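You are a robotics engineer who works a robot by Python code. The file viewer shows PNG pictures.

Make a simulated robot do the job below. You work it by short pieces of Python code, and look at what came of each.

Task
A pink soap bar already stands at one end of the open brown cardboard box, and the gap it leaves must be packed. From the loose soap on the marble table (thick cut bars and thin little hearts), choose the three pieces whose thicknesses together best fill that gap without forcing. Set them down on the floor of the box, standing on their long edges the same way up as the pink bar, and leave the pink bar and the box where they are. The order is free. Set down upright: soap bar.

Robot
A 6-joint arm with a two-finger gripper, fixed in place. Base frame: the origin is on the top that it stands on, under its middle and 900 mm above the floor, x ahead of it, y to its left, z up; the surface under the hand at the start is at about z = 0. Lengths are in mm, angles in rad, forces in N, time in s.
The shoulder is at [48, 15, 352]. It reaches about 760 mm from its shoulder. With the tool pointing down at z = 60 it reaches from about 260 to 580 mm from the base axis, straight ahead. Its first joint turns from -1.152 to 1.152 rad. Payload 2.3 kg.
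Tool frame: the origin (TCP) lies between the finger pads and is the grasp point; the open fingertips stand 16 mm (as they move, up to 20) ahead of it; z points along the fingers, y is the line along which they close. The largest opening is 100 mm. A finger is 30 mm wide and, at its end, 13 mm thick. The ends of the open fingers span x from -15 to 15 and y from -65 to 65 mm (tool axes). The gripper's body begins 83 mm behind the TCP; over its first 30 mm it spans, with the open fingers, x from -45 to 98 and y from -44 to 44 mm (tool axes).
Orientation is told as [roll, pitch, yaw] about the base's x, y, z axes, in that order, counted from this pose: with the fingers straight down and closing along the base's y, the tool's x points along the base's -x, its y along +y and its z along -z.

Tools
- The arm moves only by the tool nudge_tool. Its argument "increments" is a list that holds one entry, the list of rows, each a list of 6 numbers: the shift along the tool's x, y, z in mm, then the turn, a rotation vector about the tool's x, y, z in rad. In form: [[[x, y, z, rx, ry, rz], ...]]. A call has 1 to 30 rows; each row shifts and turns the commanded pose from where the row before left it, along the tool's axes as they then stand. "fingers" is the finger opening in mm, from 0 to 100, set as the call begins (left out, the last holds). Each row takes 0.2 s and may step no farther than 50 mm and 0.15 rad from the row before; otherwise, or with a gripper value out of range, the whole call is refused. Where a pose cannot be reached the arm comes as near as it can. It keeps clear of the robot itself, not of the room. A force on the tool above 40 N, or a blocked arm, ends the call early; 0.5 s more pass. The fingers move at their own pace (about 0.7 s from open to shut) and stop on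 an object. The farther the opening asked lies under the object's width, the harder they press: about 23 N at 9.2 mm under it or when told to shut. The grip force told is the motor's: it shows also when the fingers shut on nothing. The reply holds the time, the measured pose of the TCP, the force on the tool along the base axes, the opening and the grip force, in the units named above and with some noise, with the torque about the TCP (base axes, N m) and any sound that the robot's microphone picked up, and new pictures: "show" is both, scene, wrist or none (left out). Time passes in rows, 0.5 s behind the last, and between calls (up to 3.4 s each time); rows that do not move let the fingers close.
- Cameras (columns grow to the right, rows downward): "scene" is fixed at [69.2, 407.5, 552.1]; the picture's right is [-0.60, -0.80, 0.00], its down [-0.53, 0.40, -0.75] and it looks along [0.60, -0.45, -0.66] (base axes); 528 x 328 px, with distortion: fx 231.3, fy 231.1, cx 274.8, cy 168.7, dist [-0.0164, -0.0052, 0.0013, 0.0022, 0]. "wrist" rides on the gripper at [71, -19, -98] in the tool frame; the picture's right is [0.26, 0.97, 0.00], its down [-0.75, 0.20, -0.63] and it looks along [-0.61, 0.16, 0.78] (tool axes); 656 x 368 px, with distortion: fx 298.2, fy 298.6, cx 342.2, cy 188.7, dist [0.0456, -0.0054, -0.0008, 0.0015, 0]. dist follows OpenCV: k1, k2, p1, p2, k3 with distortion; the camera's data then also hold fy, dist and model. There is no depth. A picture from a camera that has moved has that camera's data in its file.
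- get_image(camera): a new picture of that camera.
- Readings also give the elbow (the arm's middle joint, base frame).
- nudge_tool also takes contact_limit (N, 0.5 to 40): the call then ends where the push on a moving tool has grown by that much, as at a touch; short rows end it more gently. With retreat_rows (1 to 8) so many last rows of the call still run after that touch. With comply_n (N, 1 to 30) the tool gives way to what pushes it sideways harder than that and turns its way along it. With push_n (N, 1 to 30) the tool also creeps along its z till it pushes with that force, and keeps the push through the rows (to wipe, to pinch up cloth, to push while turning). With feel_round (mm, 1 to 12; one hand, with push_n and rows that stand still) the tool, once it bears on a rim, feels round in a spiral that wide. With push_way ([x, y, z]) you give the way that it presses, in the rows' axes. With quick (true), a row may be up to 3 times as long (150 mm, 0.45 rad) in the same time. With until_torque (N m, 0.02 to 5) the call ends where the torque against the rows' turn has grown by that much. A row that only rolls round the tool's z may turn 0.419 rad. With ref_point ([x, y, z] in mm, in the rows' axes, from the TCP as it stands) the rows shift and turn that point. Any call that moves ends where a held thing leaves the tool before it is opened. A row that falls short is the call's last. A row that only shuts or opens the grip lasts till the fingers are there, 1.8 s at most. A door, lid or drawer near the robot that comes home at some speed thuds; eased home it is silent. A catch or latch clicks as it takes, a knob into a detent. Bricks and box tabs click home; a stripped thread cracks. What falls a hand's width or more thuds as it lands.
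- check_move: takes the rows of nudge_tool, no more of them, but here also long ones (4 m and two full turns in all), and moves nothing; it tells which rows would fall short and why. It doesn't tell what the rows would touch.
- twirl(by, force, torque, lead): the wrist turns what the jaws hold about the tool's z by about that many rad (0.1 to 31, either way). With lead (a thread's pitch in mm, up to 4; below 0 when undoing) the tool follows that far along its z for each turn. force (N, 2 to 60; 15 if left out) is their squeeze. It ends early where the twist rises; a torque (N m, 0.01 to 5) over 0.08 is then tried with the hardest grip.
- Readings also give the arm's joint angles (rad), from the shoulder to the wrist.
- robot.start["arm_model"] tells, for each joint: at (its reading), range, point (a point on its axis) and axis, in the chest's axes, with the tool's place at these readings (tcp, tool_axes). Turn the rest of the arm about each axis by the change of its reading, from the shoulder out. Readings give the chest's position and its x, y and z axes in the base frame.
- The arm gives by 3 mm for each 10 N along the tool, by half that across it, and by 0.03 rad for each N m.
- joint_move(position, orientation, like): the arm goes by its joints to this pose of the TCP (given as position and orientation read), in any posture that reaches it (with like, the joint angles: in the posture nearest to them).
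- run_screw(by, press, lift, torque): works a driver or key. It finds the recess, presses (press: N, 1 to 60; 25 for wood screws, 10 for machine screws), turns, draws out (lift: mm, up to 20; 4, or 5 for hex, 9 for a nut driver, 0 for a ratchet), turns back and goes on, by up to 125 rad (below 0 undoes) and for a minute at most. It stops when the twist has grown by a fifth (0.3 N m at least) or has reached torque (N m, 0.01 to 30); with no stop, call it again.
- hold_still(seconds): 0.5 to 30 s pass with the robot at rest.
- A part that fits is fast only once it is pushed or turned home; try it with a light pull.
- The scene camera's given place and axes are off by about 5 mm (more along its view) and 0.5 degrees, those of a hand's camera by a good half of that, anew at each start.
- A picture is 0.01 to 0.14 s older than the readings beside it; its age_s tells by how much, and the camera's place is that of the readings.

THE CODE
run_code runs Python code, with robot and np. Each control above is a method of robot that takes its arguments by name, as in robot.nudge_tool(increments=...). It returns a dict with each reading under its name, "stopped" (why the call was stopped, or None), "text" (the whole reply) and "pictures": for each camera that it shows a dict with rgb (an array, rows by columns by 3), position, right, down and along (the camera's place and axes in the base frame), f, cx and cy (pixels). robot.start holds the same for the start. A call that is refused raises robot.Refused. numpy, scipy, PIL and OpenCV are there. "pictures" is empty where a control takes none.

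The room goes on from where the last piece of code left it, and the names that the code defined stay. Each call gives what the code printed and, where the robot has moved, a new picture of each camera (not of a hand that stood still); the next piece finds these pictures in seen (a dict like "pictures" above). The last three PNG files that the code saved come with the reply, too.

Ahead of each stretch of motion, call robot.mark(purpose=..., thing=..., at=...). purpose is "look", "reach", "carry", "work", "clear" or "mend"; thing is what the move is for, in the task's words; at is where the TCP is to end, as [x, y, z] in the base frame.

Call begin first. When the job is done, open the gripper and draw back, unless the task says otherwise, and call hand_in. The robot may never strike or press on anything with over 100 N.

Request:
begin()

```text
The code runs in /workdir/runs/start0.
time: 0.0
position: [319.1, 96.8, 300.8]
orientation: [-0.001, -0.004, 0.001]
ft_force: [0.1, -0.3, 0.3]
wrist_torque: [0.0, -0.01, -0.01]
width: 100.1
finger_force: 0.0
joint angles: [-0.297, 0.162, 0.0, 2.065, 0.0, 0.911, 0.297]
elbow: [116.7, 33.2, 638.9]
chest position: [-0.7, 1.2, 352.7]
chest axes: [[1.0, 0.0, 0.0], [0.0, 1.0, 0.0], [0.0, 0.0, 1.0]]
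at 0 s; pictures: scene, wrist
```

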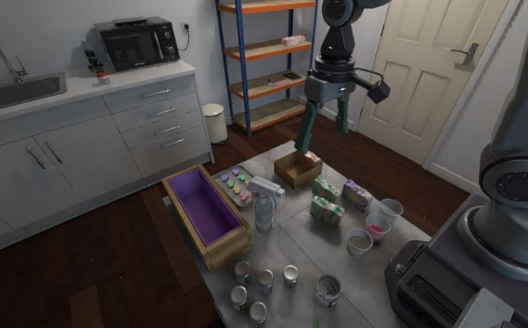

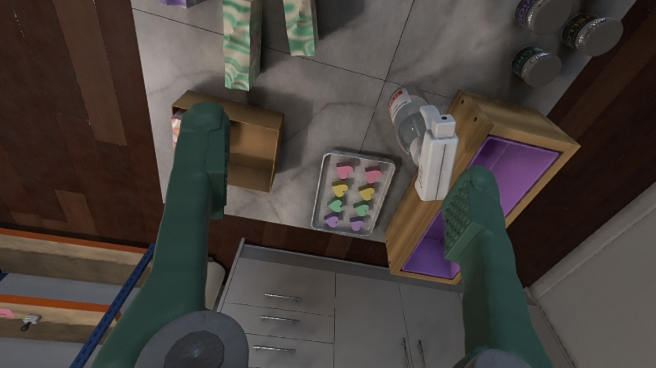

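```python
from PIL import Image
import cv2
s=robot.start
print(s.keys())
for k,v in s.items():
    if k not in('pictures',): print(k,v)
for c,p in s['pictures'].items():
    print(c,{k:v for k,v in p.items() if k!='rgb'})
def up(rgb,box=None,k=3,name='a.png'):
    im=Image.fromarray(rgb)
    if box: im=im.crop(box)
    im=im.resize((int(im.width*k),int(im.height*k)),Image.BICUBIC); im.save(name)
up(s['pictures']['scene']['rgb'],(200,130,420,280),6,'a.png')
up(s['pictures']['wrist']['rgb'],None,2.4,'b.png')
```

```text
dict_keys(['stopped', 'text', 'time', 'position', 'orientation', 'ft_force', 'wrist_torque', 'width', 'finger_force', 'joint angles', 'elbow', 'chest position', 'chest axes', 'pictures', 'arm_model'])
stopped None
text time: 0.0
position: [319.1, 96.8, 300.8]
orientation: [-0.001, -0.004, 0.001]
ft_force: [0.1, -0.3, 0.3]
wrist_torque: [0.0, -0.01, -0.01]
width: 100.1
finger_force: 0.0
joint angles: [-0.297, 0.162, 0.0, 2.065, 0.0, 0.911, 0.297]
elbow: [116.7, 33.2, 638.9]
chest position: [-0.7, 1.2, 352.7]
chest axes: [[1.0, 0.0, 0.0], [0.0, 1.0, 0.0], [0.0, 0.0, 1.0]]
time 0.0
position [319.1, 96.8, 300.8]
orientation [-0.001, -0.004, 0.001]
ft_force [0.1, -0.3, 0.3]
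wrist_torque [0.0, -0.01, -0.01]
width 100.1
finger_force 0.0
joint angles [-0.297, 0.162, 0.0, 2.065, 0.0, 0.911, 0.297]
elbow [116.7, 33.2, 638.9]
chest position [-0.7, 1.2, 352.7]
chest axes [[1.0, 0.0, 0.0], [0.0, 1.0, 0.0], [0.0, 0.0, 1.0]]
arm_model {'at': [-0.29706, 0.16232, 0.0, 2.06438, -0.0007, 0.91193, 0.29653], 'range': [[-1.11701, 1.11701], [-1.46608, 2.05949], [0.0, 0.0], [0.03491, 2.56563], [-2.86234, 2.86234], [-2.00713, 2.00713], [-3.00197, 3.00197]], 'point': [[0.0, 0.0, -112.0], [47.8, 14.6, 0.0], [61.6, 18.8, 87.9], [118.3, 36.2, 288.9], [192.4, 58.9, 262.1], [317.6, 97.2, 161.4], [317.8, 97.3, 98.4]], 'axis': [[0.0, 0.0, -1.0], [-0.2927, 0.9562, 0.0], [0.0, 0.0, 0.0], [-0.2927, 0.9562, 0.0], [0.7578, 0.232, -0.6099], [-0.2931, 0.9561, -0.0005], [0.0031, 0.0004, -1.0]], 'slides': [False, False, False, False, False, False, False], 'tcp': [318.3, 97.3, -51.6], 'tool_axes': [[-1.0, -0.0009, -0.0031], [-0.0009, 1.0, 0.0004], [0.0031, 0.0004, -1.0]]}
scene {'position': array([ 69.2, 407.5, 552.1]), 'right': array([-0.604, -0.797,  0.   ]), 'down': array([-0.5254,  0.3981, -0.752 ]), 'along': array([ 0.5993, -0.4542, -0.6592]), 'f': 231.3, 'cx': 274.8, 'cy': 168.7, 'fy': 231.1, 'dist': array([-0.0164, -0.0052,  0.0013,  0.0022,  0.    ]), 'model': 'radial', 'age_s': 0.015}
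wrist {'position': array([247.3,  77.6, 398.9]), 'right': array([-2.599e-01,  9.657e-01,  7.000e-04]), 'down': array([0.749 , 0.2011, 0.6314]), 'along': array([ 0.6095,  0.1646, -0.7755]), 'f': 298.2, 'cx': 342.2, 'cy': 188.7, 'fy': 298.6, 'dist': array([ 0.0456, -0.0054, -0.0008,  0.0015,  0.    ]), 'model': 'radial', 'age_s': 0.045}
at 0 s; pictures: a.png, b.png
```

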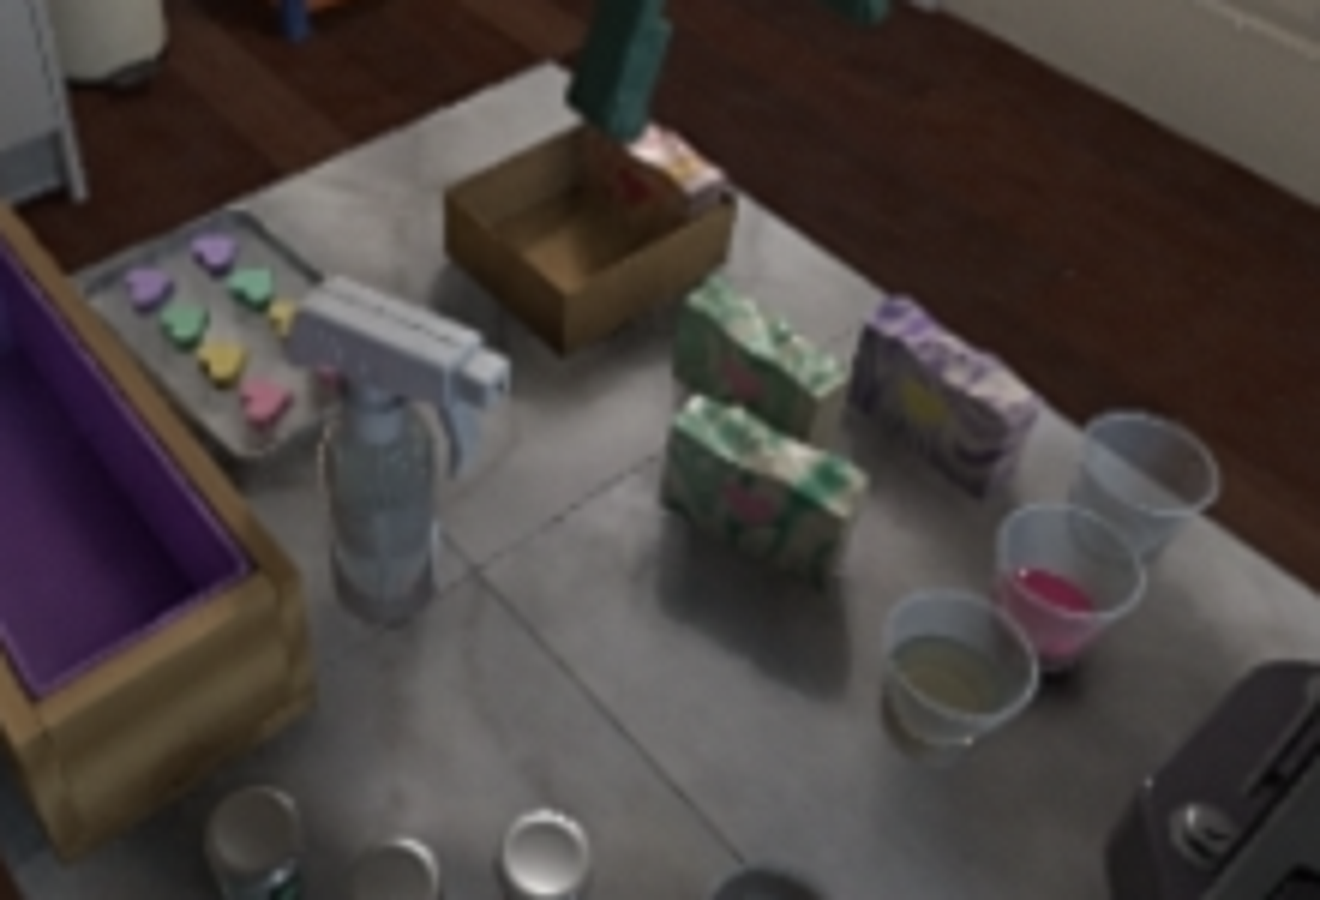

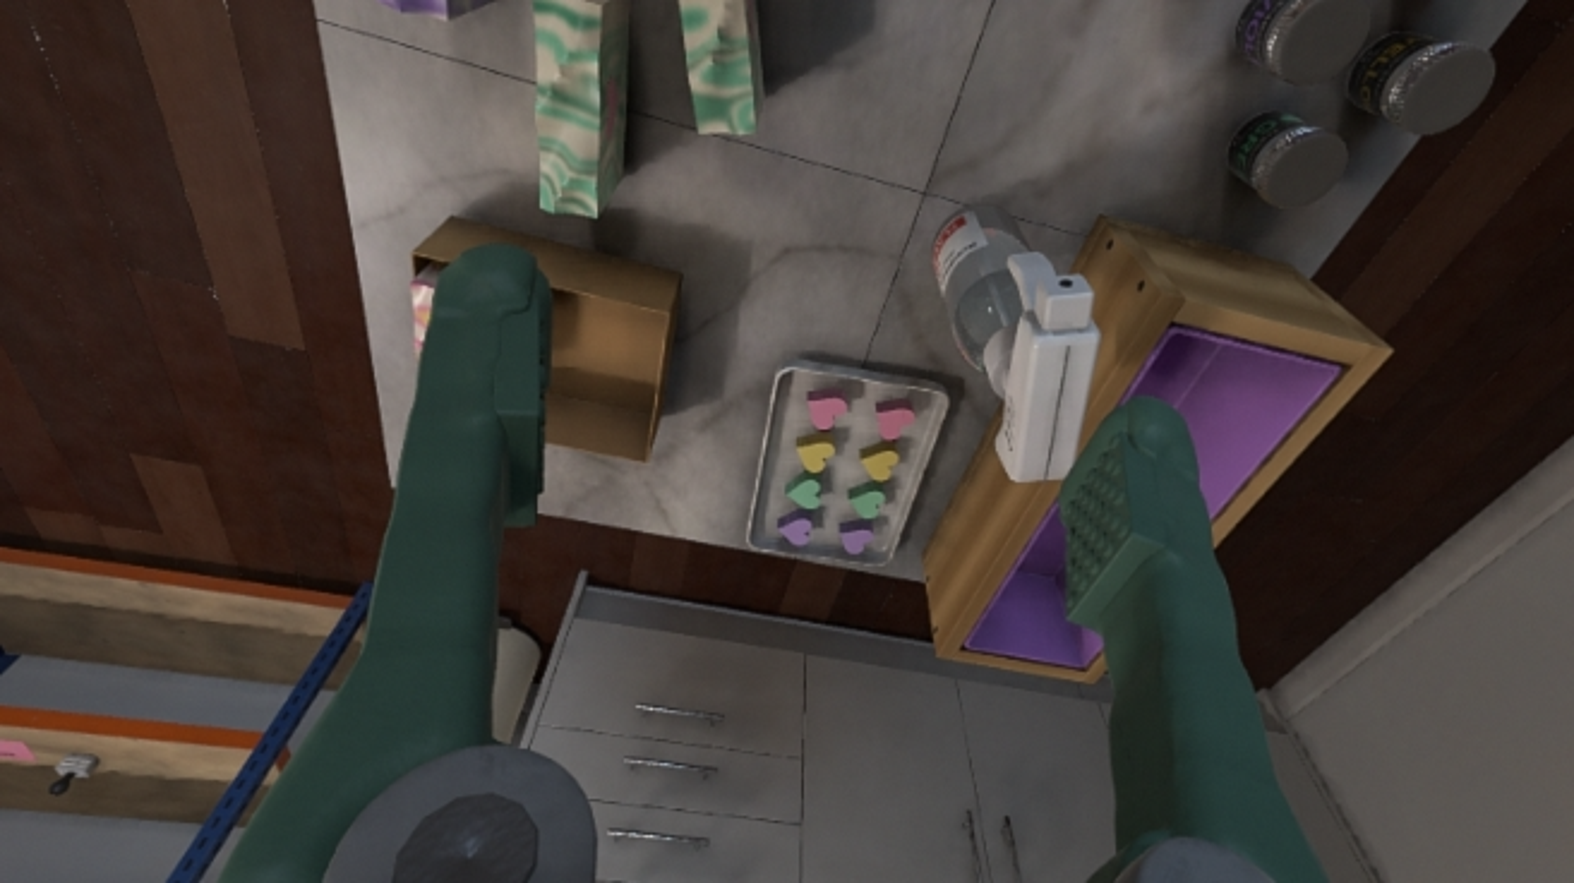

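```python
def grab(cam,n=8):
    ps=[robot.get_image(camera=cam) for i in range(n)]
    ps=[p['pictures'][cam] if 'pictures' in p else p for p in ps]
    p=dict(ps[-1]); p['avg']=np.mean([q['rgb'].astype(float) for q in ps],0)
    for k in ('position','right','down','along'): p[k]=np.mean([q[k] for q in ps],0)
    p['rgb']=np.clip(p['avg']+.5,0,255).astype(np.uint8); return p
def K(p): return np.array([[p['f'],0,p['cx']],[0,p['fy'],p['cy']],[0,0,1.]])
def Rm(p): return np.array([p['right'],p['down'],p['along']])
def ray(p,uv):
    x=cv2.undistortPoints(np.array(uv,float).reshape(-1,1,2),K(p),p['dist']).reshape(-1,2)
    d=np.c_[x,np.ones(len(x))]@Rm(p); return d/np.linalg.norm(d,axis=1)[:,None]
def onz(p,uv,z=0):
    d=ray(p,uv); return p['position']+d*((z-p['position'][2])/d[:,2])[:,None]
def proj(p,X):
    X=(np.array(X,float).reshape(-1,3)-p['position'])@Rm(p).T
    return cv2.projectPoints(X,np.zeros(3),np.zeros(3),K(p),p['dist'])[0].reshape(-1,2)
def tri(obs):
    A=np.zeros((3,3));b=np.zeros(3)
    for p,uv in obs:
        d=ray(p,uv)[0];M=np.eye(3)-np.outer(d,d);A+=M;b+=M@p['position']
    X=np.linalg.solve(A,b); return X,[np.round(proj(p,X)[0]-uv,1) for p,uv in obs]
np.set_printoptions(precision=2,suppress=True)
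S0=grab('scene',16);W0=grab('wrist',12)
def view(p,box,k,name,gamma=0.7,pts=None,lines=None,grid=10):
    x0,y0,x1,y1=box
    a=(np.clip(p.get('avg',p['rgb'])[y0:y1,x0:x1]/255.,0,1)**gamma*255).astype(np.float32)
    a=np.clip(cv2.resize(a,None,fx=k,fy=k,interpolation=cv2.INTER_CUBIC),0,255).astype(np.uint8).copy()
    f=lambda u,v:(int(round((u-x0+.5)*k-.5)),int(round((v-y0+.5)*k-.5)))
    if grid:
        for u in range(-(-x0//grid)*grid,x1,grid):
            X=f(u,0)[0];cv2.line(a,(X,0),(X,8),(255,255,0),1);cv2.putText(a,str(u),(X-12,20),0,.38,(255,255,0),1)
        for v in range(-(-y0//grid)*grid,y1,grid):
            Y=f(0,v)[1];cv2.line(a,(0,Y),(8,Y),(255,255,0),1);cv2.putText(a,str(v),(10,Y+4),0,.38,(255,255,0),1)
    if pts is not None:
        for u,v in pts: cv2.circle(a,f(u,v),3,(255,0,0),1)
    if lines is not None:
        for L in lines:
            for i in range(len(L)-1): cv2.line(a,f(*L[i]),f(*L[i+1]),(0,255,255),1,cv2.LINE_AA)
    Image.fromarray(a).save(name)
view(S0,(264,140,384,235),11,'a.png')
view(S0,(130,100,528,328),4,'b.png',grid=20)
view(W0,(140,0,400,245),5,'c.png',grid=20)
```

```text
at 0 s; pictures: a.png, b.png, c.png
```

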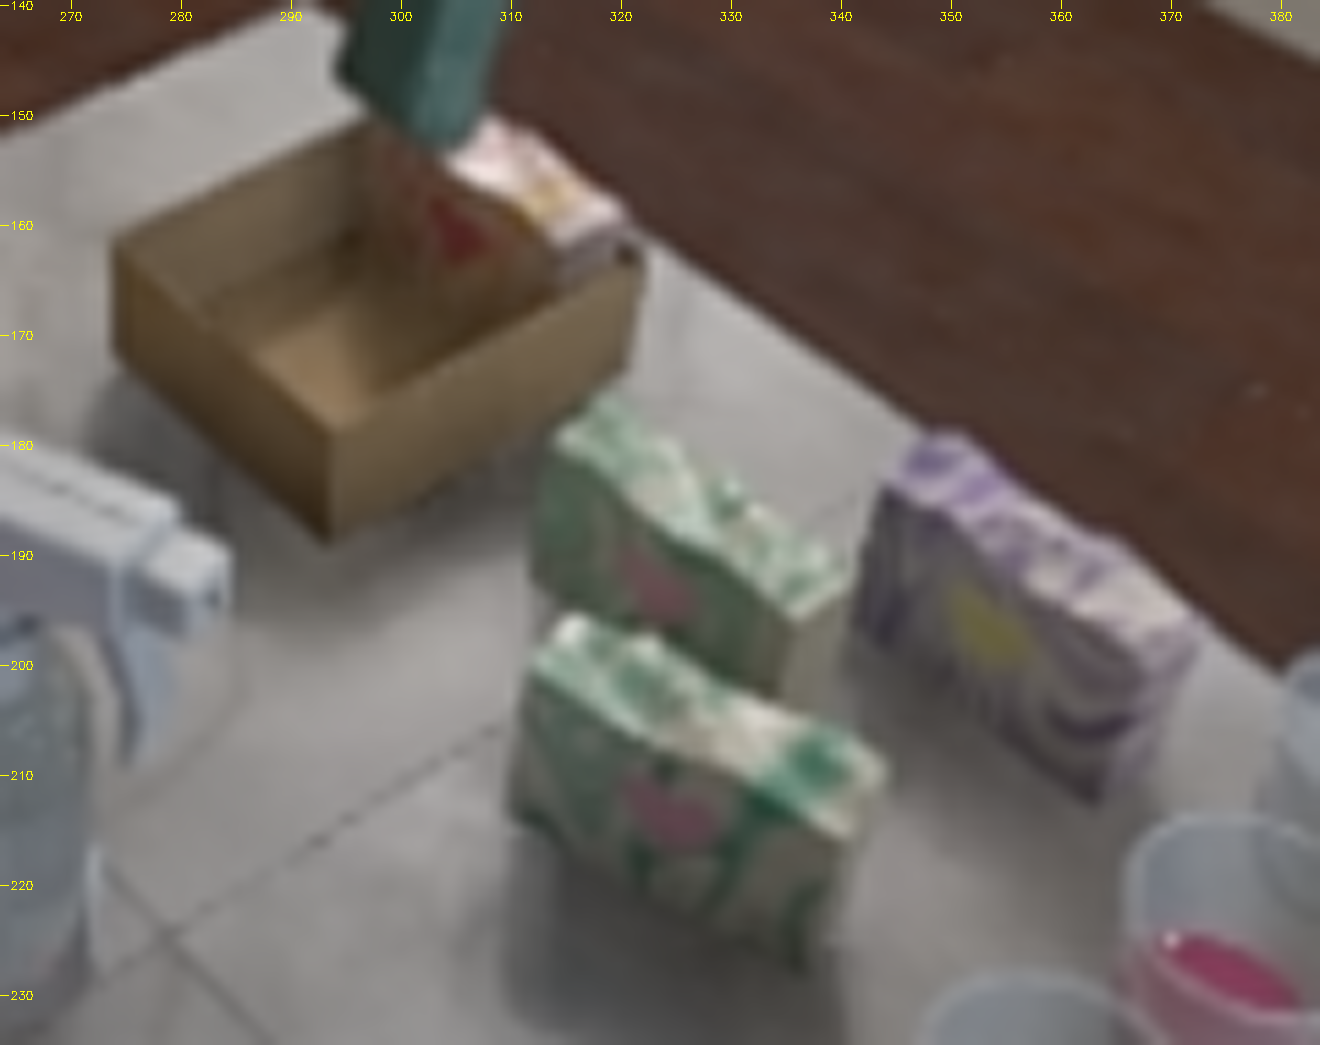

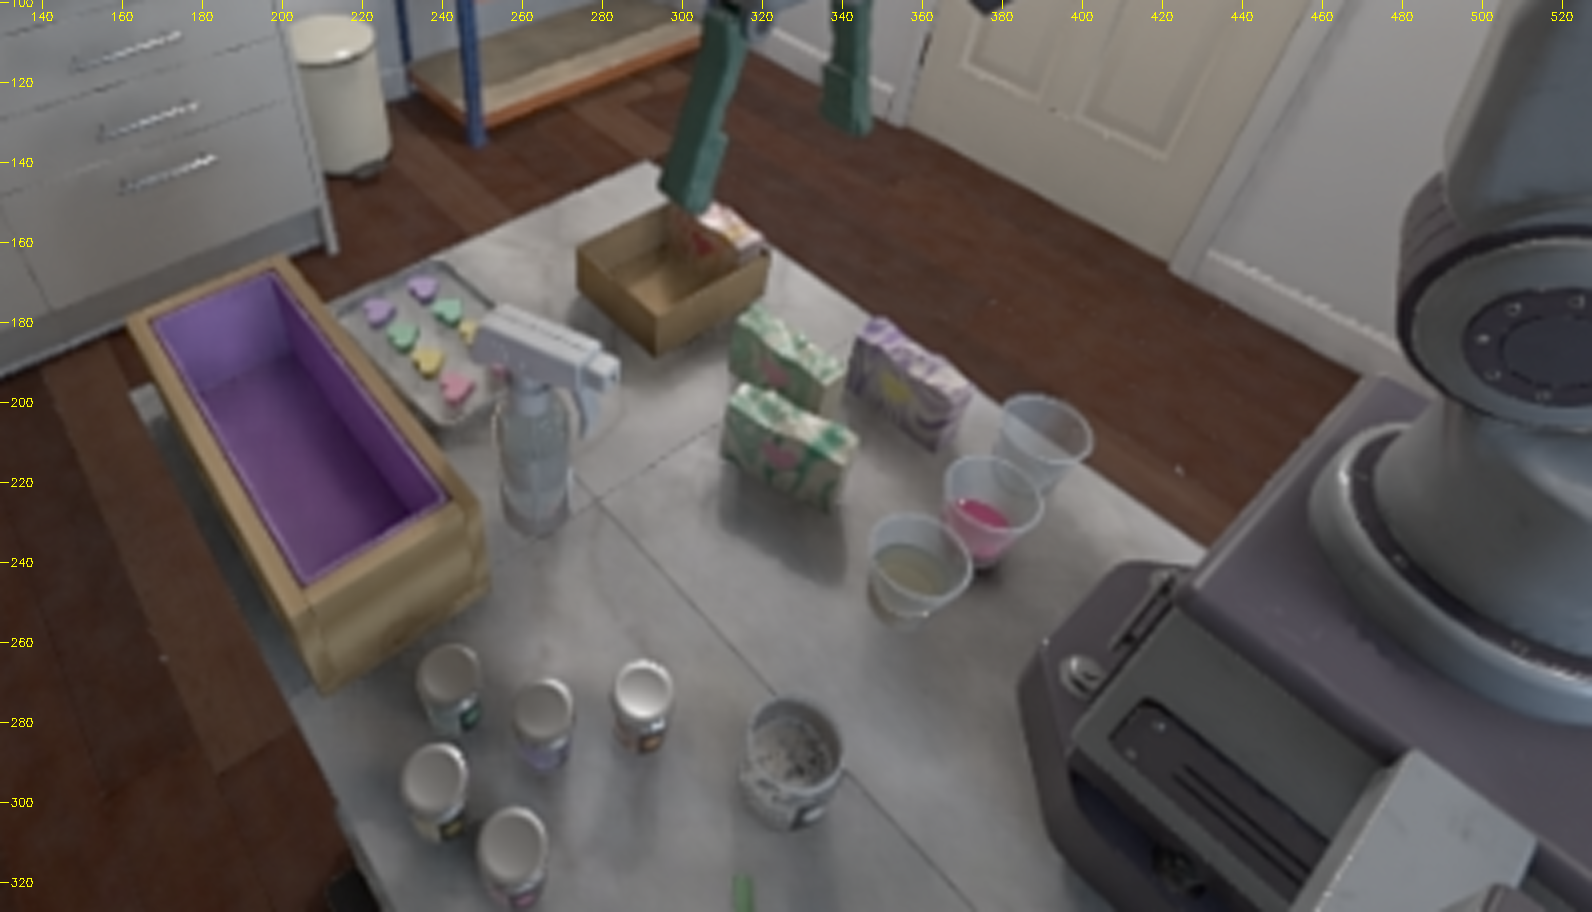

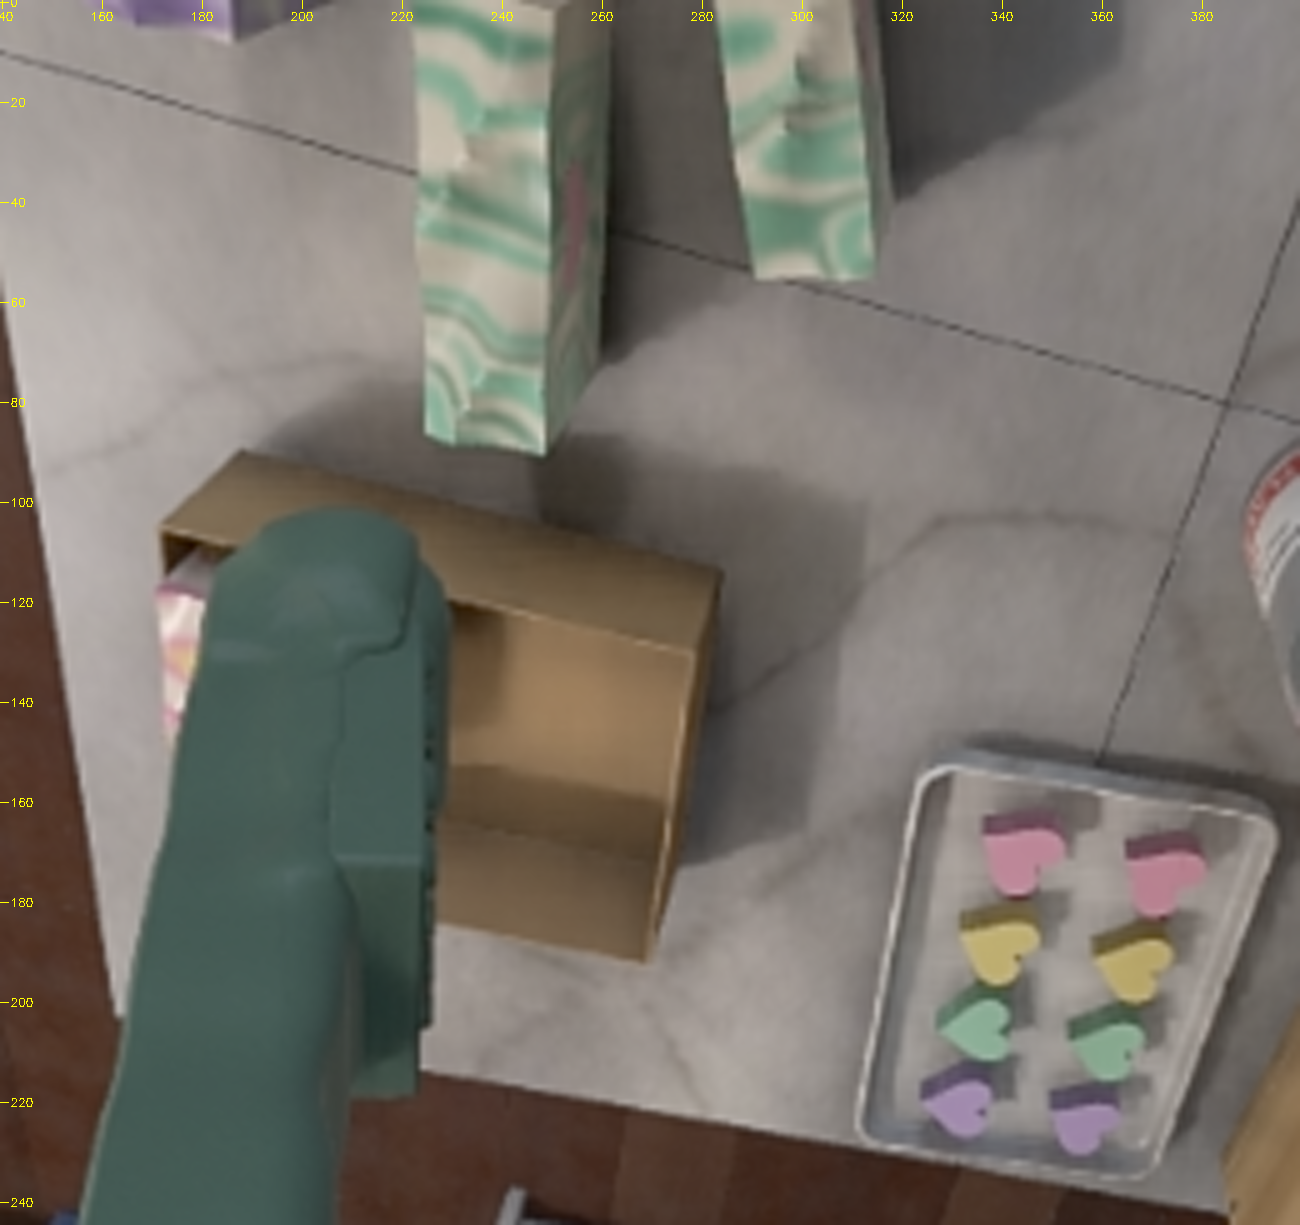

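```python
for n,a,b in [('NRtop',(293.7,178.3),(278.5,130.5)),('NRbot',(293.3,189),(284,113.5)),('FRtop',(273.7,161.5),(269,192)),('NLtop',(322.5,163),(171.7,104.5)),('NLbot',(320.3,173),(188,89.7)),
 ('cross',(278.7,224.8),(385,80.5)),('g1 far +y top',(313.7,179.3),(248.7,90.3)),('g1 far -y top',(319,175.5),(224.7,86.5)),('g1 near +y top',(335.7,195.7),(250.3,1.5)),('g1 far +y bot',(311.7,192),(259.5,72.5)),
 ('g2 far +y top',(311.5,199.8),(314.3,55.3)),('g2 far -y top',(315.7,195.3),(291,55.3)),('g2 far +y bot',(309.5,213.5),(318.5,39))]:
    print(n,*tri([(S0,a),(W0,b)]))
print(onz(S0,[(363,212.5),(341,197),(336,228),(309.5,213.5),(311.7,192)],0))
print(onz(S0,[(344,183.5),(349,178.5),(373,196),(368,200),(340.5,215.7),(344.5,209.5),(335.7,195.7),(341,191)],65))
```

```text
NRtop [446.15  47.38  57.41] [array([0.3, 0.3]), array([0.1, 1. ])]
NRbot [444.51  47.31  11.23] [array([0.3, 0.2]), array([0.1, 0.8])]
FRtop [551.56  46.45  56.02] [array([0. , 0.1]), array([-0. ,  0.1])]
NLtop [446.18 -79.37  55.65] [array([0.2, 0.2]), array([0.2, 0.8])]
NLbot [445.44 -77.31  11.45] [array([0.4, 0.3]), array([0.4, 1.4])]
cross [366.57 167.56   7.96] [array([0.3, 0.2]), array([0. , 0.8])]
g1 far +y top [398.42  10.02  68.37] [array([0.3, 0.2]), array([0.2, 1. ])]
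g1 far -y top [401.88 -16.19  66.8 ] [array([0.3, 0.2]), array([0.2, 0.9])]
g1 near +y top [313.53   6.77  67.97] [array([0.5, 0.2]), array([0.6, 1.8])]
g1 far +y bot [397.4   10.59  13.37] [array([0.4, 0.3]), array([0.3, 1.4])]
g2 far +y top [342.34  73.56  70.59] [array([0.3, 0.2]), array([0.2, 1. ])]
g2 far -y top [349.63  49.93  66.83] [array([0.3, 0.2]), array([0.2, 0.8])]
g2 far +y bot [340.65  74.18  12.38] [array([0.5, 0.3]), array([0.2, 1.4])]
[[254.76 -62.63   0.  ]
 [335.45 -58.06   0.  ]
 [266.68  42.85   0.  ]
 [348.36  66.93   0.  ]
 [407.31   1.     0.  ]]
[[334.43 -51.9   65.  ]
 [339.48 -80.96  65.  ]
 [252.08 -78.1   65.  ]
 [251.51 -54.31  65.  ]
 [261.77  47.89  65.  ]
 [268.93  23.68  65.  ]
 [316.39   4.88  65.  ]
 [319.45 -21.09  65.  ]]
at 0 s; pictures: none, as the robot has not moved
```

```python
from scipy.spatial.transform import Rotation as Ro
R0=np.diag([-1.,1,-1])
def RR(o): return Ro.from_euler('xyz',o).as_matrix()@R0
r=robot.get_image(camera='wrist'); print(r.keys())
Ps=np.array(s['position']);Rs=RR(s['orientation'])
w=s['pictures']['wrist']
CT=Rs.T@(w['position']-Ps); CR=Rm(w)@Rs
print(CT,CR, W0['position'],Rm(W0))
def fake(P,o):
    R=RR(o);p=dict(W0);p['position']=np.array(P)+R@CT;M=CR@R.T;p['right'],p['down'],p['along']=M;return p
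boxp=[(447,45,46),(554,44,46),(554,-83,46),(447,-83,46)]
bars=[(252,-80,60),(339,-80,60),(262,48,60),(345,73,60),(401,-5,60)]
for P,y in [((300,-20,200),.15),((300,-30,190),.2),((302,-25,200),.0),((300,-30,180),.1)]:
    p=fake(P,(0,0,y));print(P,y,proj(p,boxp).round().tolist(),proj(p,bars).round().tolist())
view(S0,(335,185,415,265),12,'a.png')
```

```text
dict_keys(['stopped', 'text', 'taken', 'pictures'])
[ 71.43 -19.23 -98.37] [[ 0.26  0.97 -0.  ]
 [-0.75  0.2  -0.63]
 [-0.61  0.16  0.78]] [247.3  77.6 398.9] [[-0.26  0.97  0.  ]
 [ 0.75  0.2   0.63]
 [ 0.61  0.16 -0.78]]
(300, -20, 200) 0.15 [[342.0, 209.0], [310.0, 263.0], [213.0, 238.0], [229.0, 173.0]] [[284.0, -47.0], [253.0, 84.0], [445.0, 57.0], [413.0, 155.0], [315.0, 173.0]]
(300, -30, 190) 0.2 [[343.0, 218.0], [307.0, 270.0], [209.0, 242.0], [230.0, 178.0]] [[303.0, -40.0], [261.0, 90.0], [458.0, 73.0], [419.0, 168.0], [318.0, 181.0]]
(302, -25, 200) 0.0 [[368.0, 208.0], [343.0, 264.0], [248.0, 248.0], [255.0, 185.0]] [[278.0, -35.0], [265.0, 96.0], [453.0, 39.0], [433.0, 144.0], [335.0, 175.0]]
(300, -30, 180) 0.1 [[358.0, 224.0], [326.0, 278.0], [227.0, 256.0], [241.0, 193.0]] [[290.0, -33.0], [262.0, 103.0], [465.0, 65.0], [432.0, 167.0], [329.0, 189.0]]
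at 0 s; pictures: a.png
```

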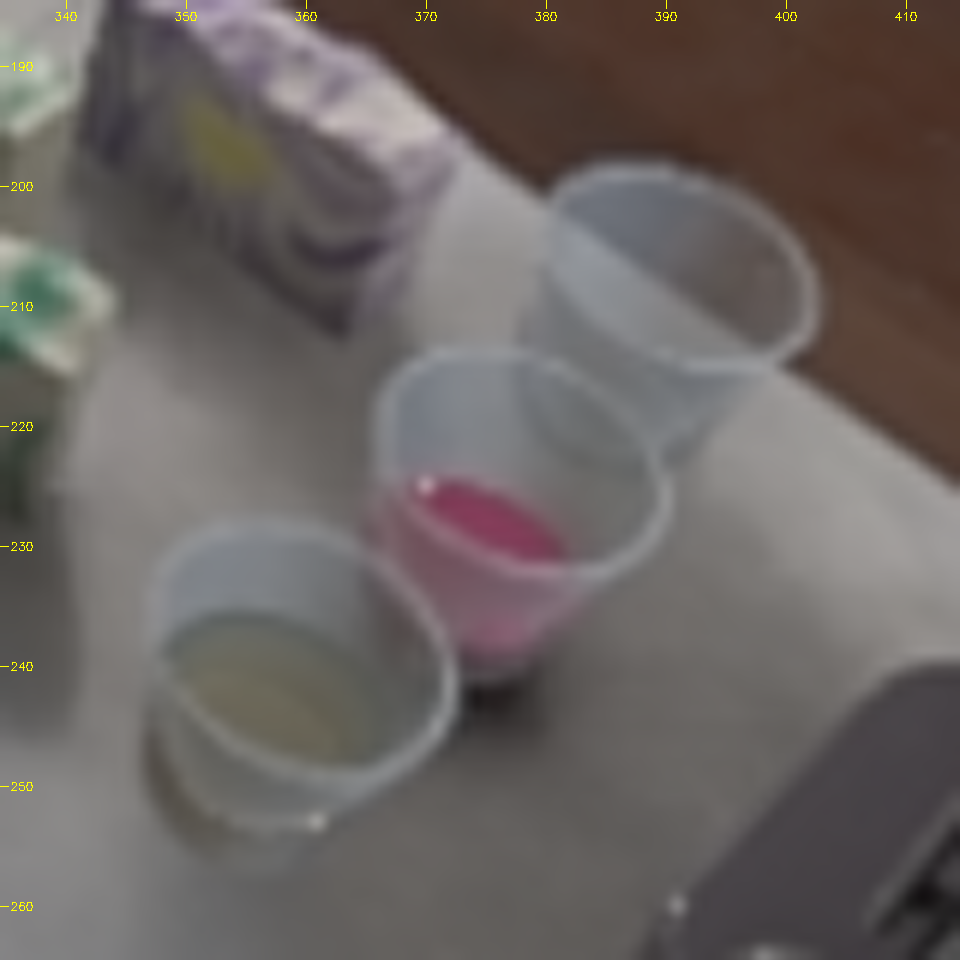

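```python
from scipy.interpolate import CubicSpline, PchipInterpolator
CMD={'P':np.array([319.1,96.8,300.8]),'R':RR([-0.001,-0.003,0.001])}
def rows_from(poses):
    P,R=CMD['P'],CMD['R'];rows=[]
    for P2,R2 in poses:
        rows.append([float(v) for v in np.r_[R.T@(P2-P),Ro.from_matrix(R.T@R2).as_rotvec()]]);P,R=P2,R2
    return rows
def line(P,o,n=None,vmax=32,wmax=.125):
    P=np.array(P,float);R2=RR(o);rv=Ro.from_matrix(CMD['R'].T@R2).as_rotvec();d=P-CMD['P']
    if n is None: n=int(max(2,np.ceil(1.3*np.linalg.norm(d)/vmax),np.ceil(1.3*np.linalg.norm(rv)/wmax)))
    t=np.arange(1,n+1)/n; u=.45*t+.55*(3*t*t-2*t**3)
    return [(CMD['P']+d*a,CMD['R']@Ro.from_rotvec(rv*a).as_matrix()) for a in u]
LOG=[]
def run(poses,still=0,**kw):
    rows=rows_from(poses)+[[0.]*6]*still
    r=robot.nudge_tool(increments=[rows],**kw);LOG.append(r)
    if r['stopped']: CMD['P']=np.array(r['position']);CMD['R']=RR(r['orientation'])
    elif poses: CMD['P'],CMD['R']=poses[-1]
    print(r['text']);return r
robot.mark(purpose='reach',thing='purple soap bar',at=[300,-45,195])
r=run(line([300,-45,195],[0,0,.08]))
W1=grab('wrist',12);S1=grab('scene',12)
view(W1,(0,0,656,368),2.4,'a.png',grid=40)
```

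```text
time: 2.0
position: [298.3, -44.4, 194.9]
orientation: [0.005, -0.005, 0.08]
ft_force: [-0.9, -0.4, -0.9]
wrist_torque: [-0.03, -0.04, 0.03]
width: 100.1
finger_force: 0.1
joint angles: [0.154, 0.365, 0.0, 2.365, 0.014, 0.408, -0.246]
elbow: [177.8, -28.7, 619.0]
joints allow a turn about the tool's z of: [3.142, -2.793]
chest position: [-0.7, 1.2, 352.7]
chest axes: [[1.0, 0.0, 0.0], [0.0, 1.0, 0.0], [0.0, 0.0, 1.0]]
at 2 s; pictures: scene, wrist, a.png
```

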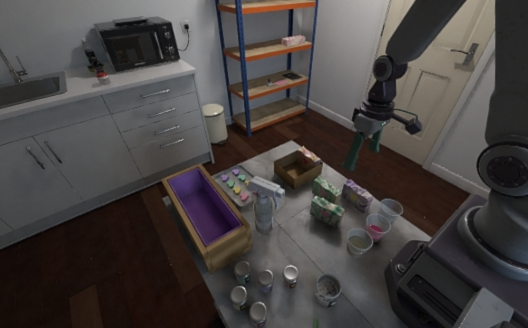

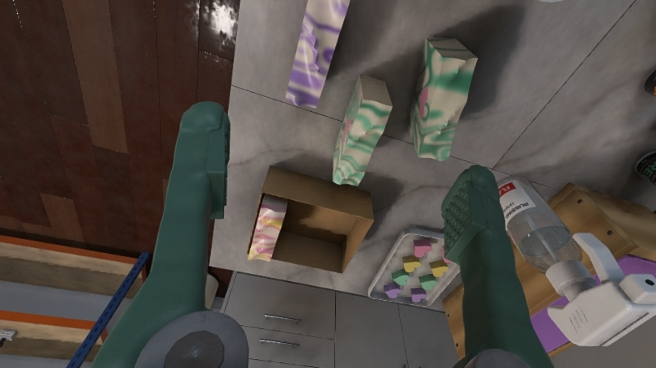

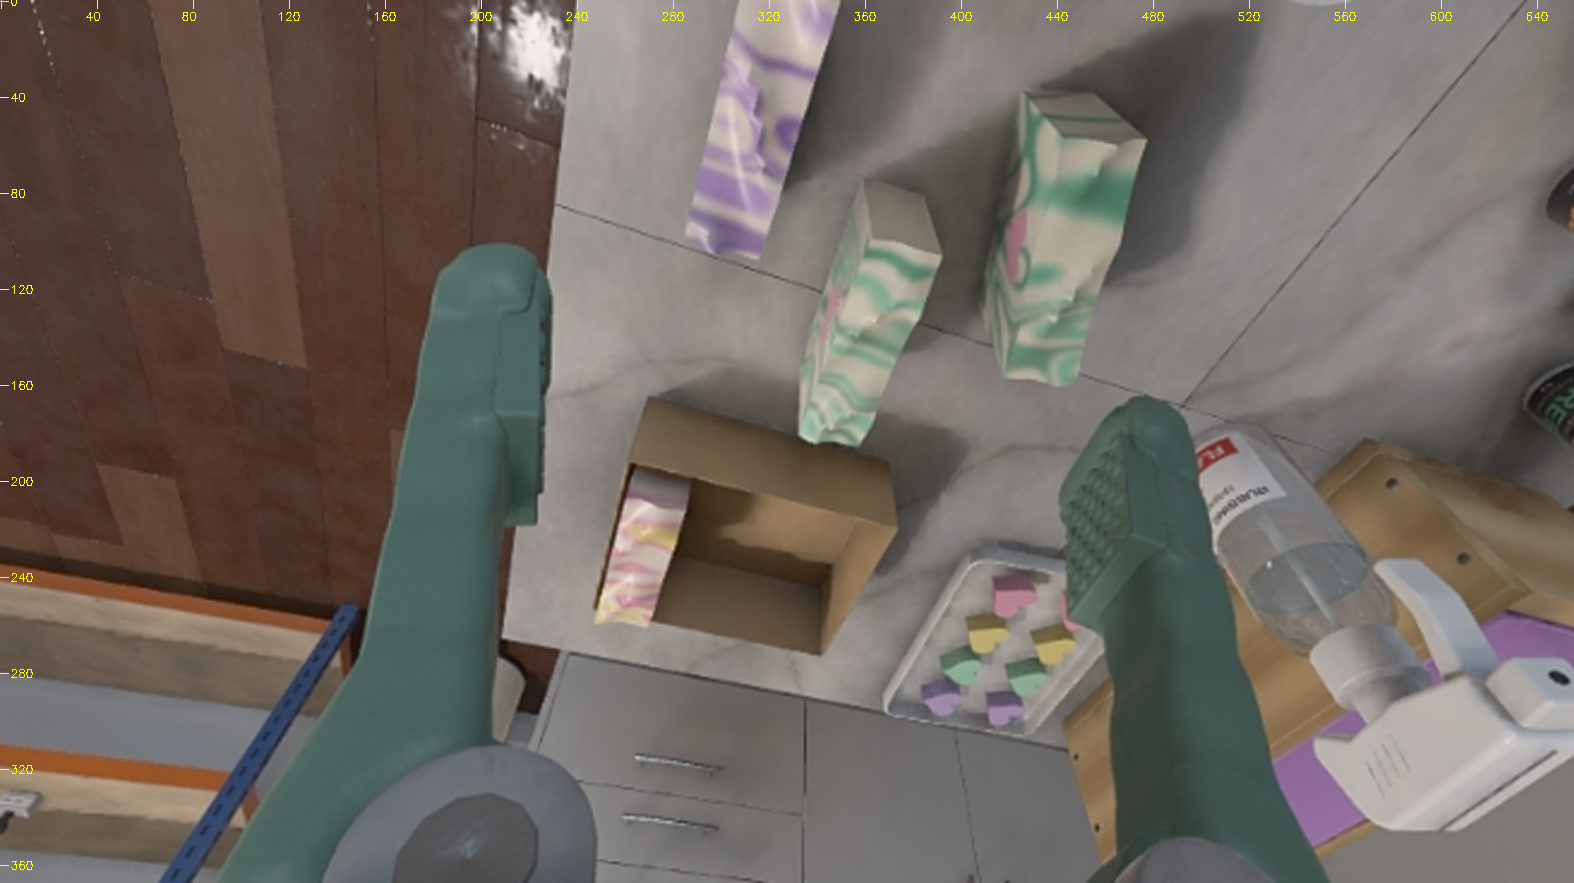

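```python
view(W1,(235,155,385,285),9,'a.png')
view(W1,(275,25,490,195),7,'b.png')
view(S1,(264,140,384,235),11,'c.png')
print(W1['position'],Rm(W1))
```

```text
[229.6 -70.7 292.8] [[-0.34  0.94  0.  ]
 [ 0.73  0.26  0.63]
 [ 0.6   0.22 -0.77]]
at 2 s; pictures: a.png, b.png, c.png
```

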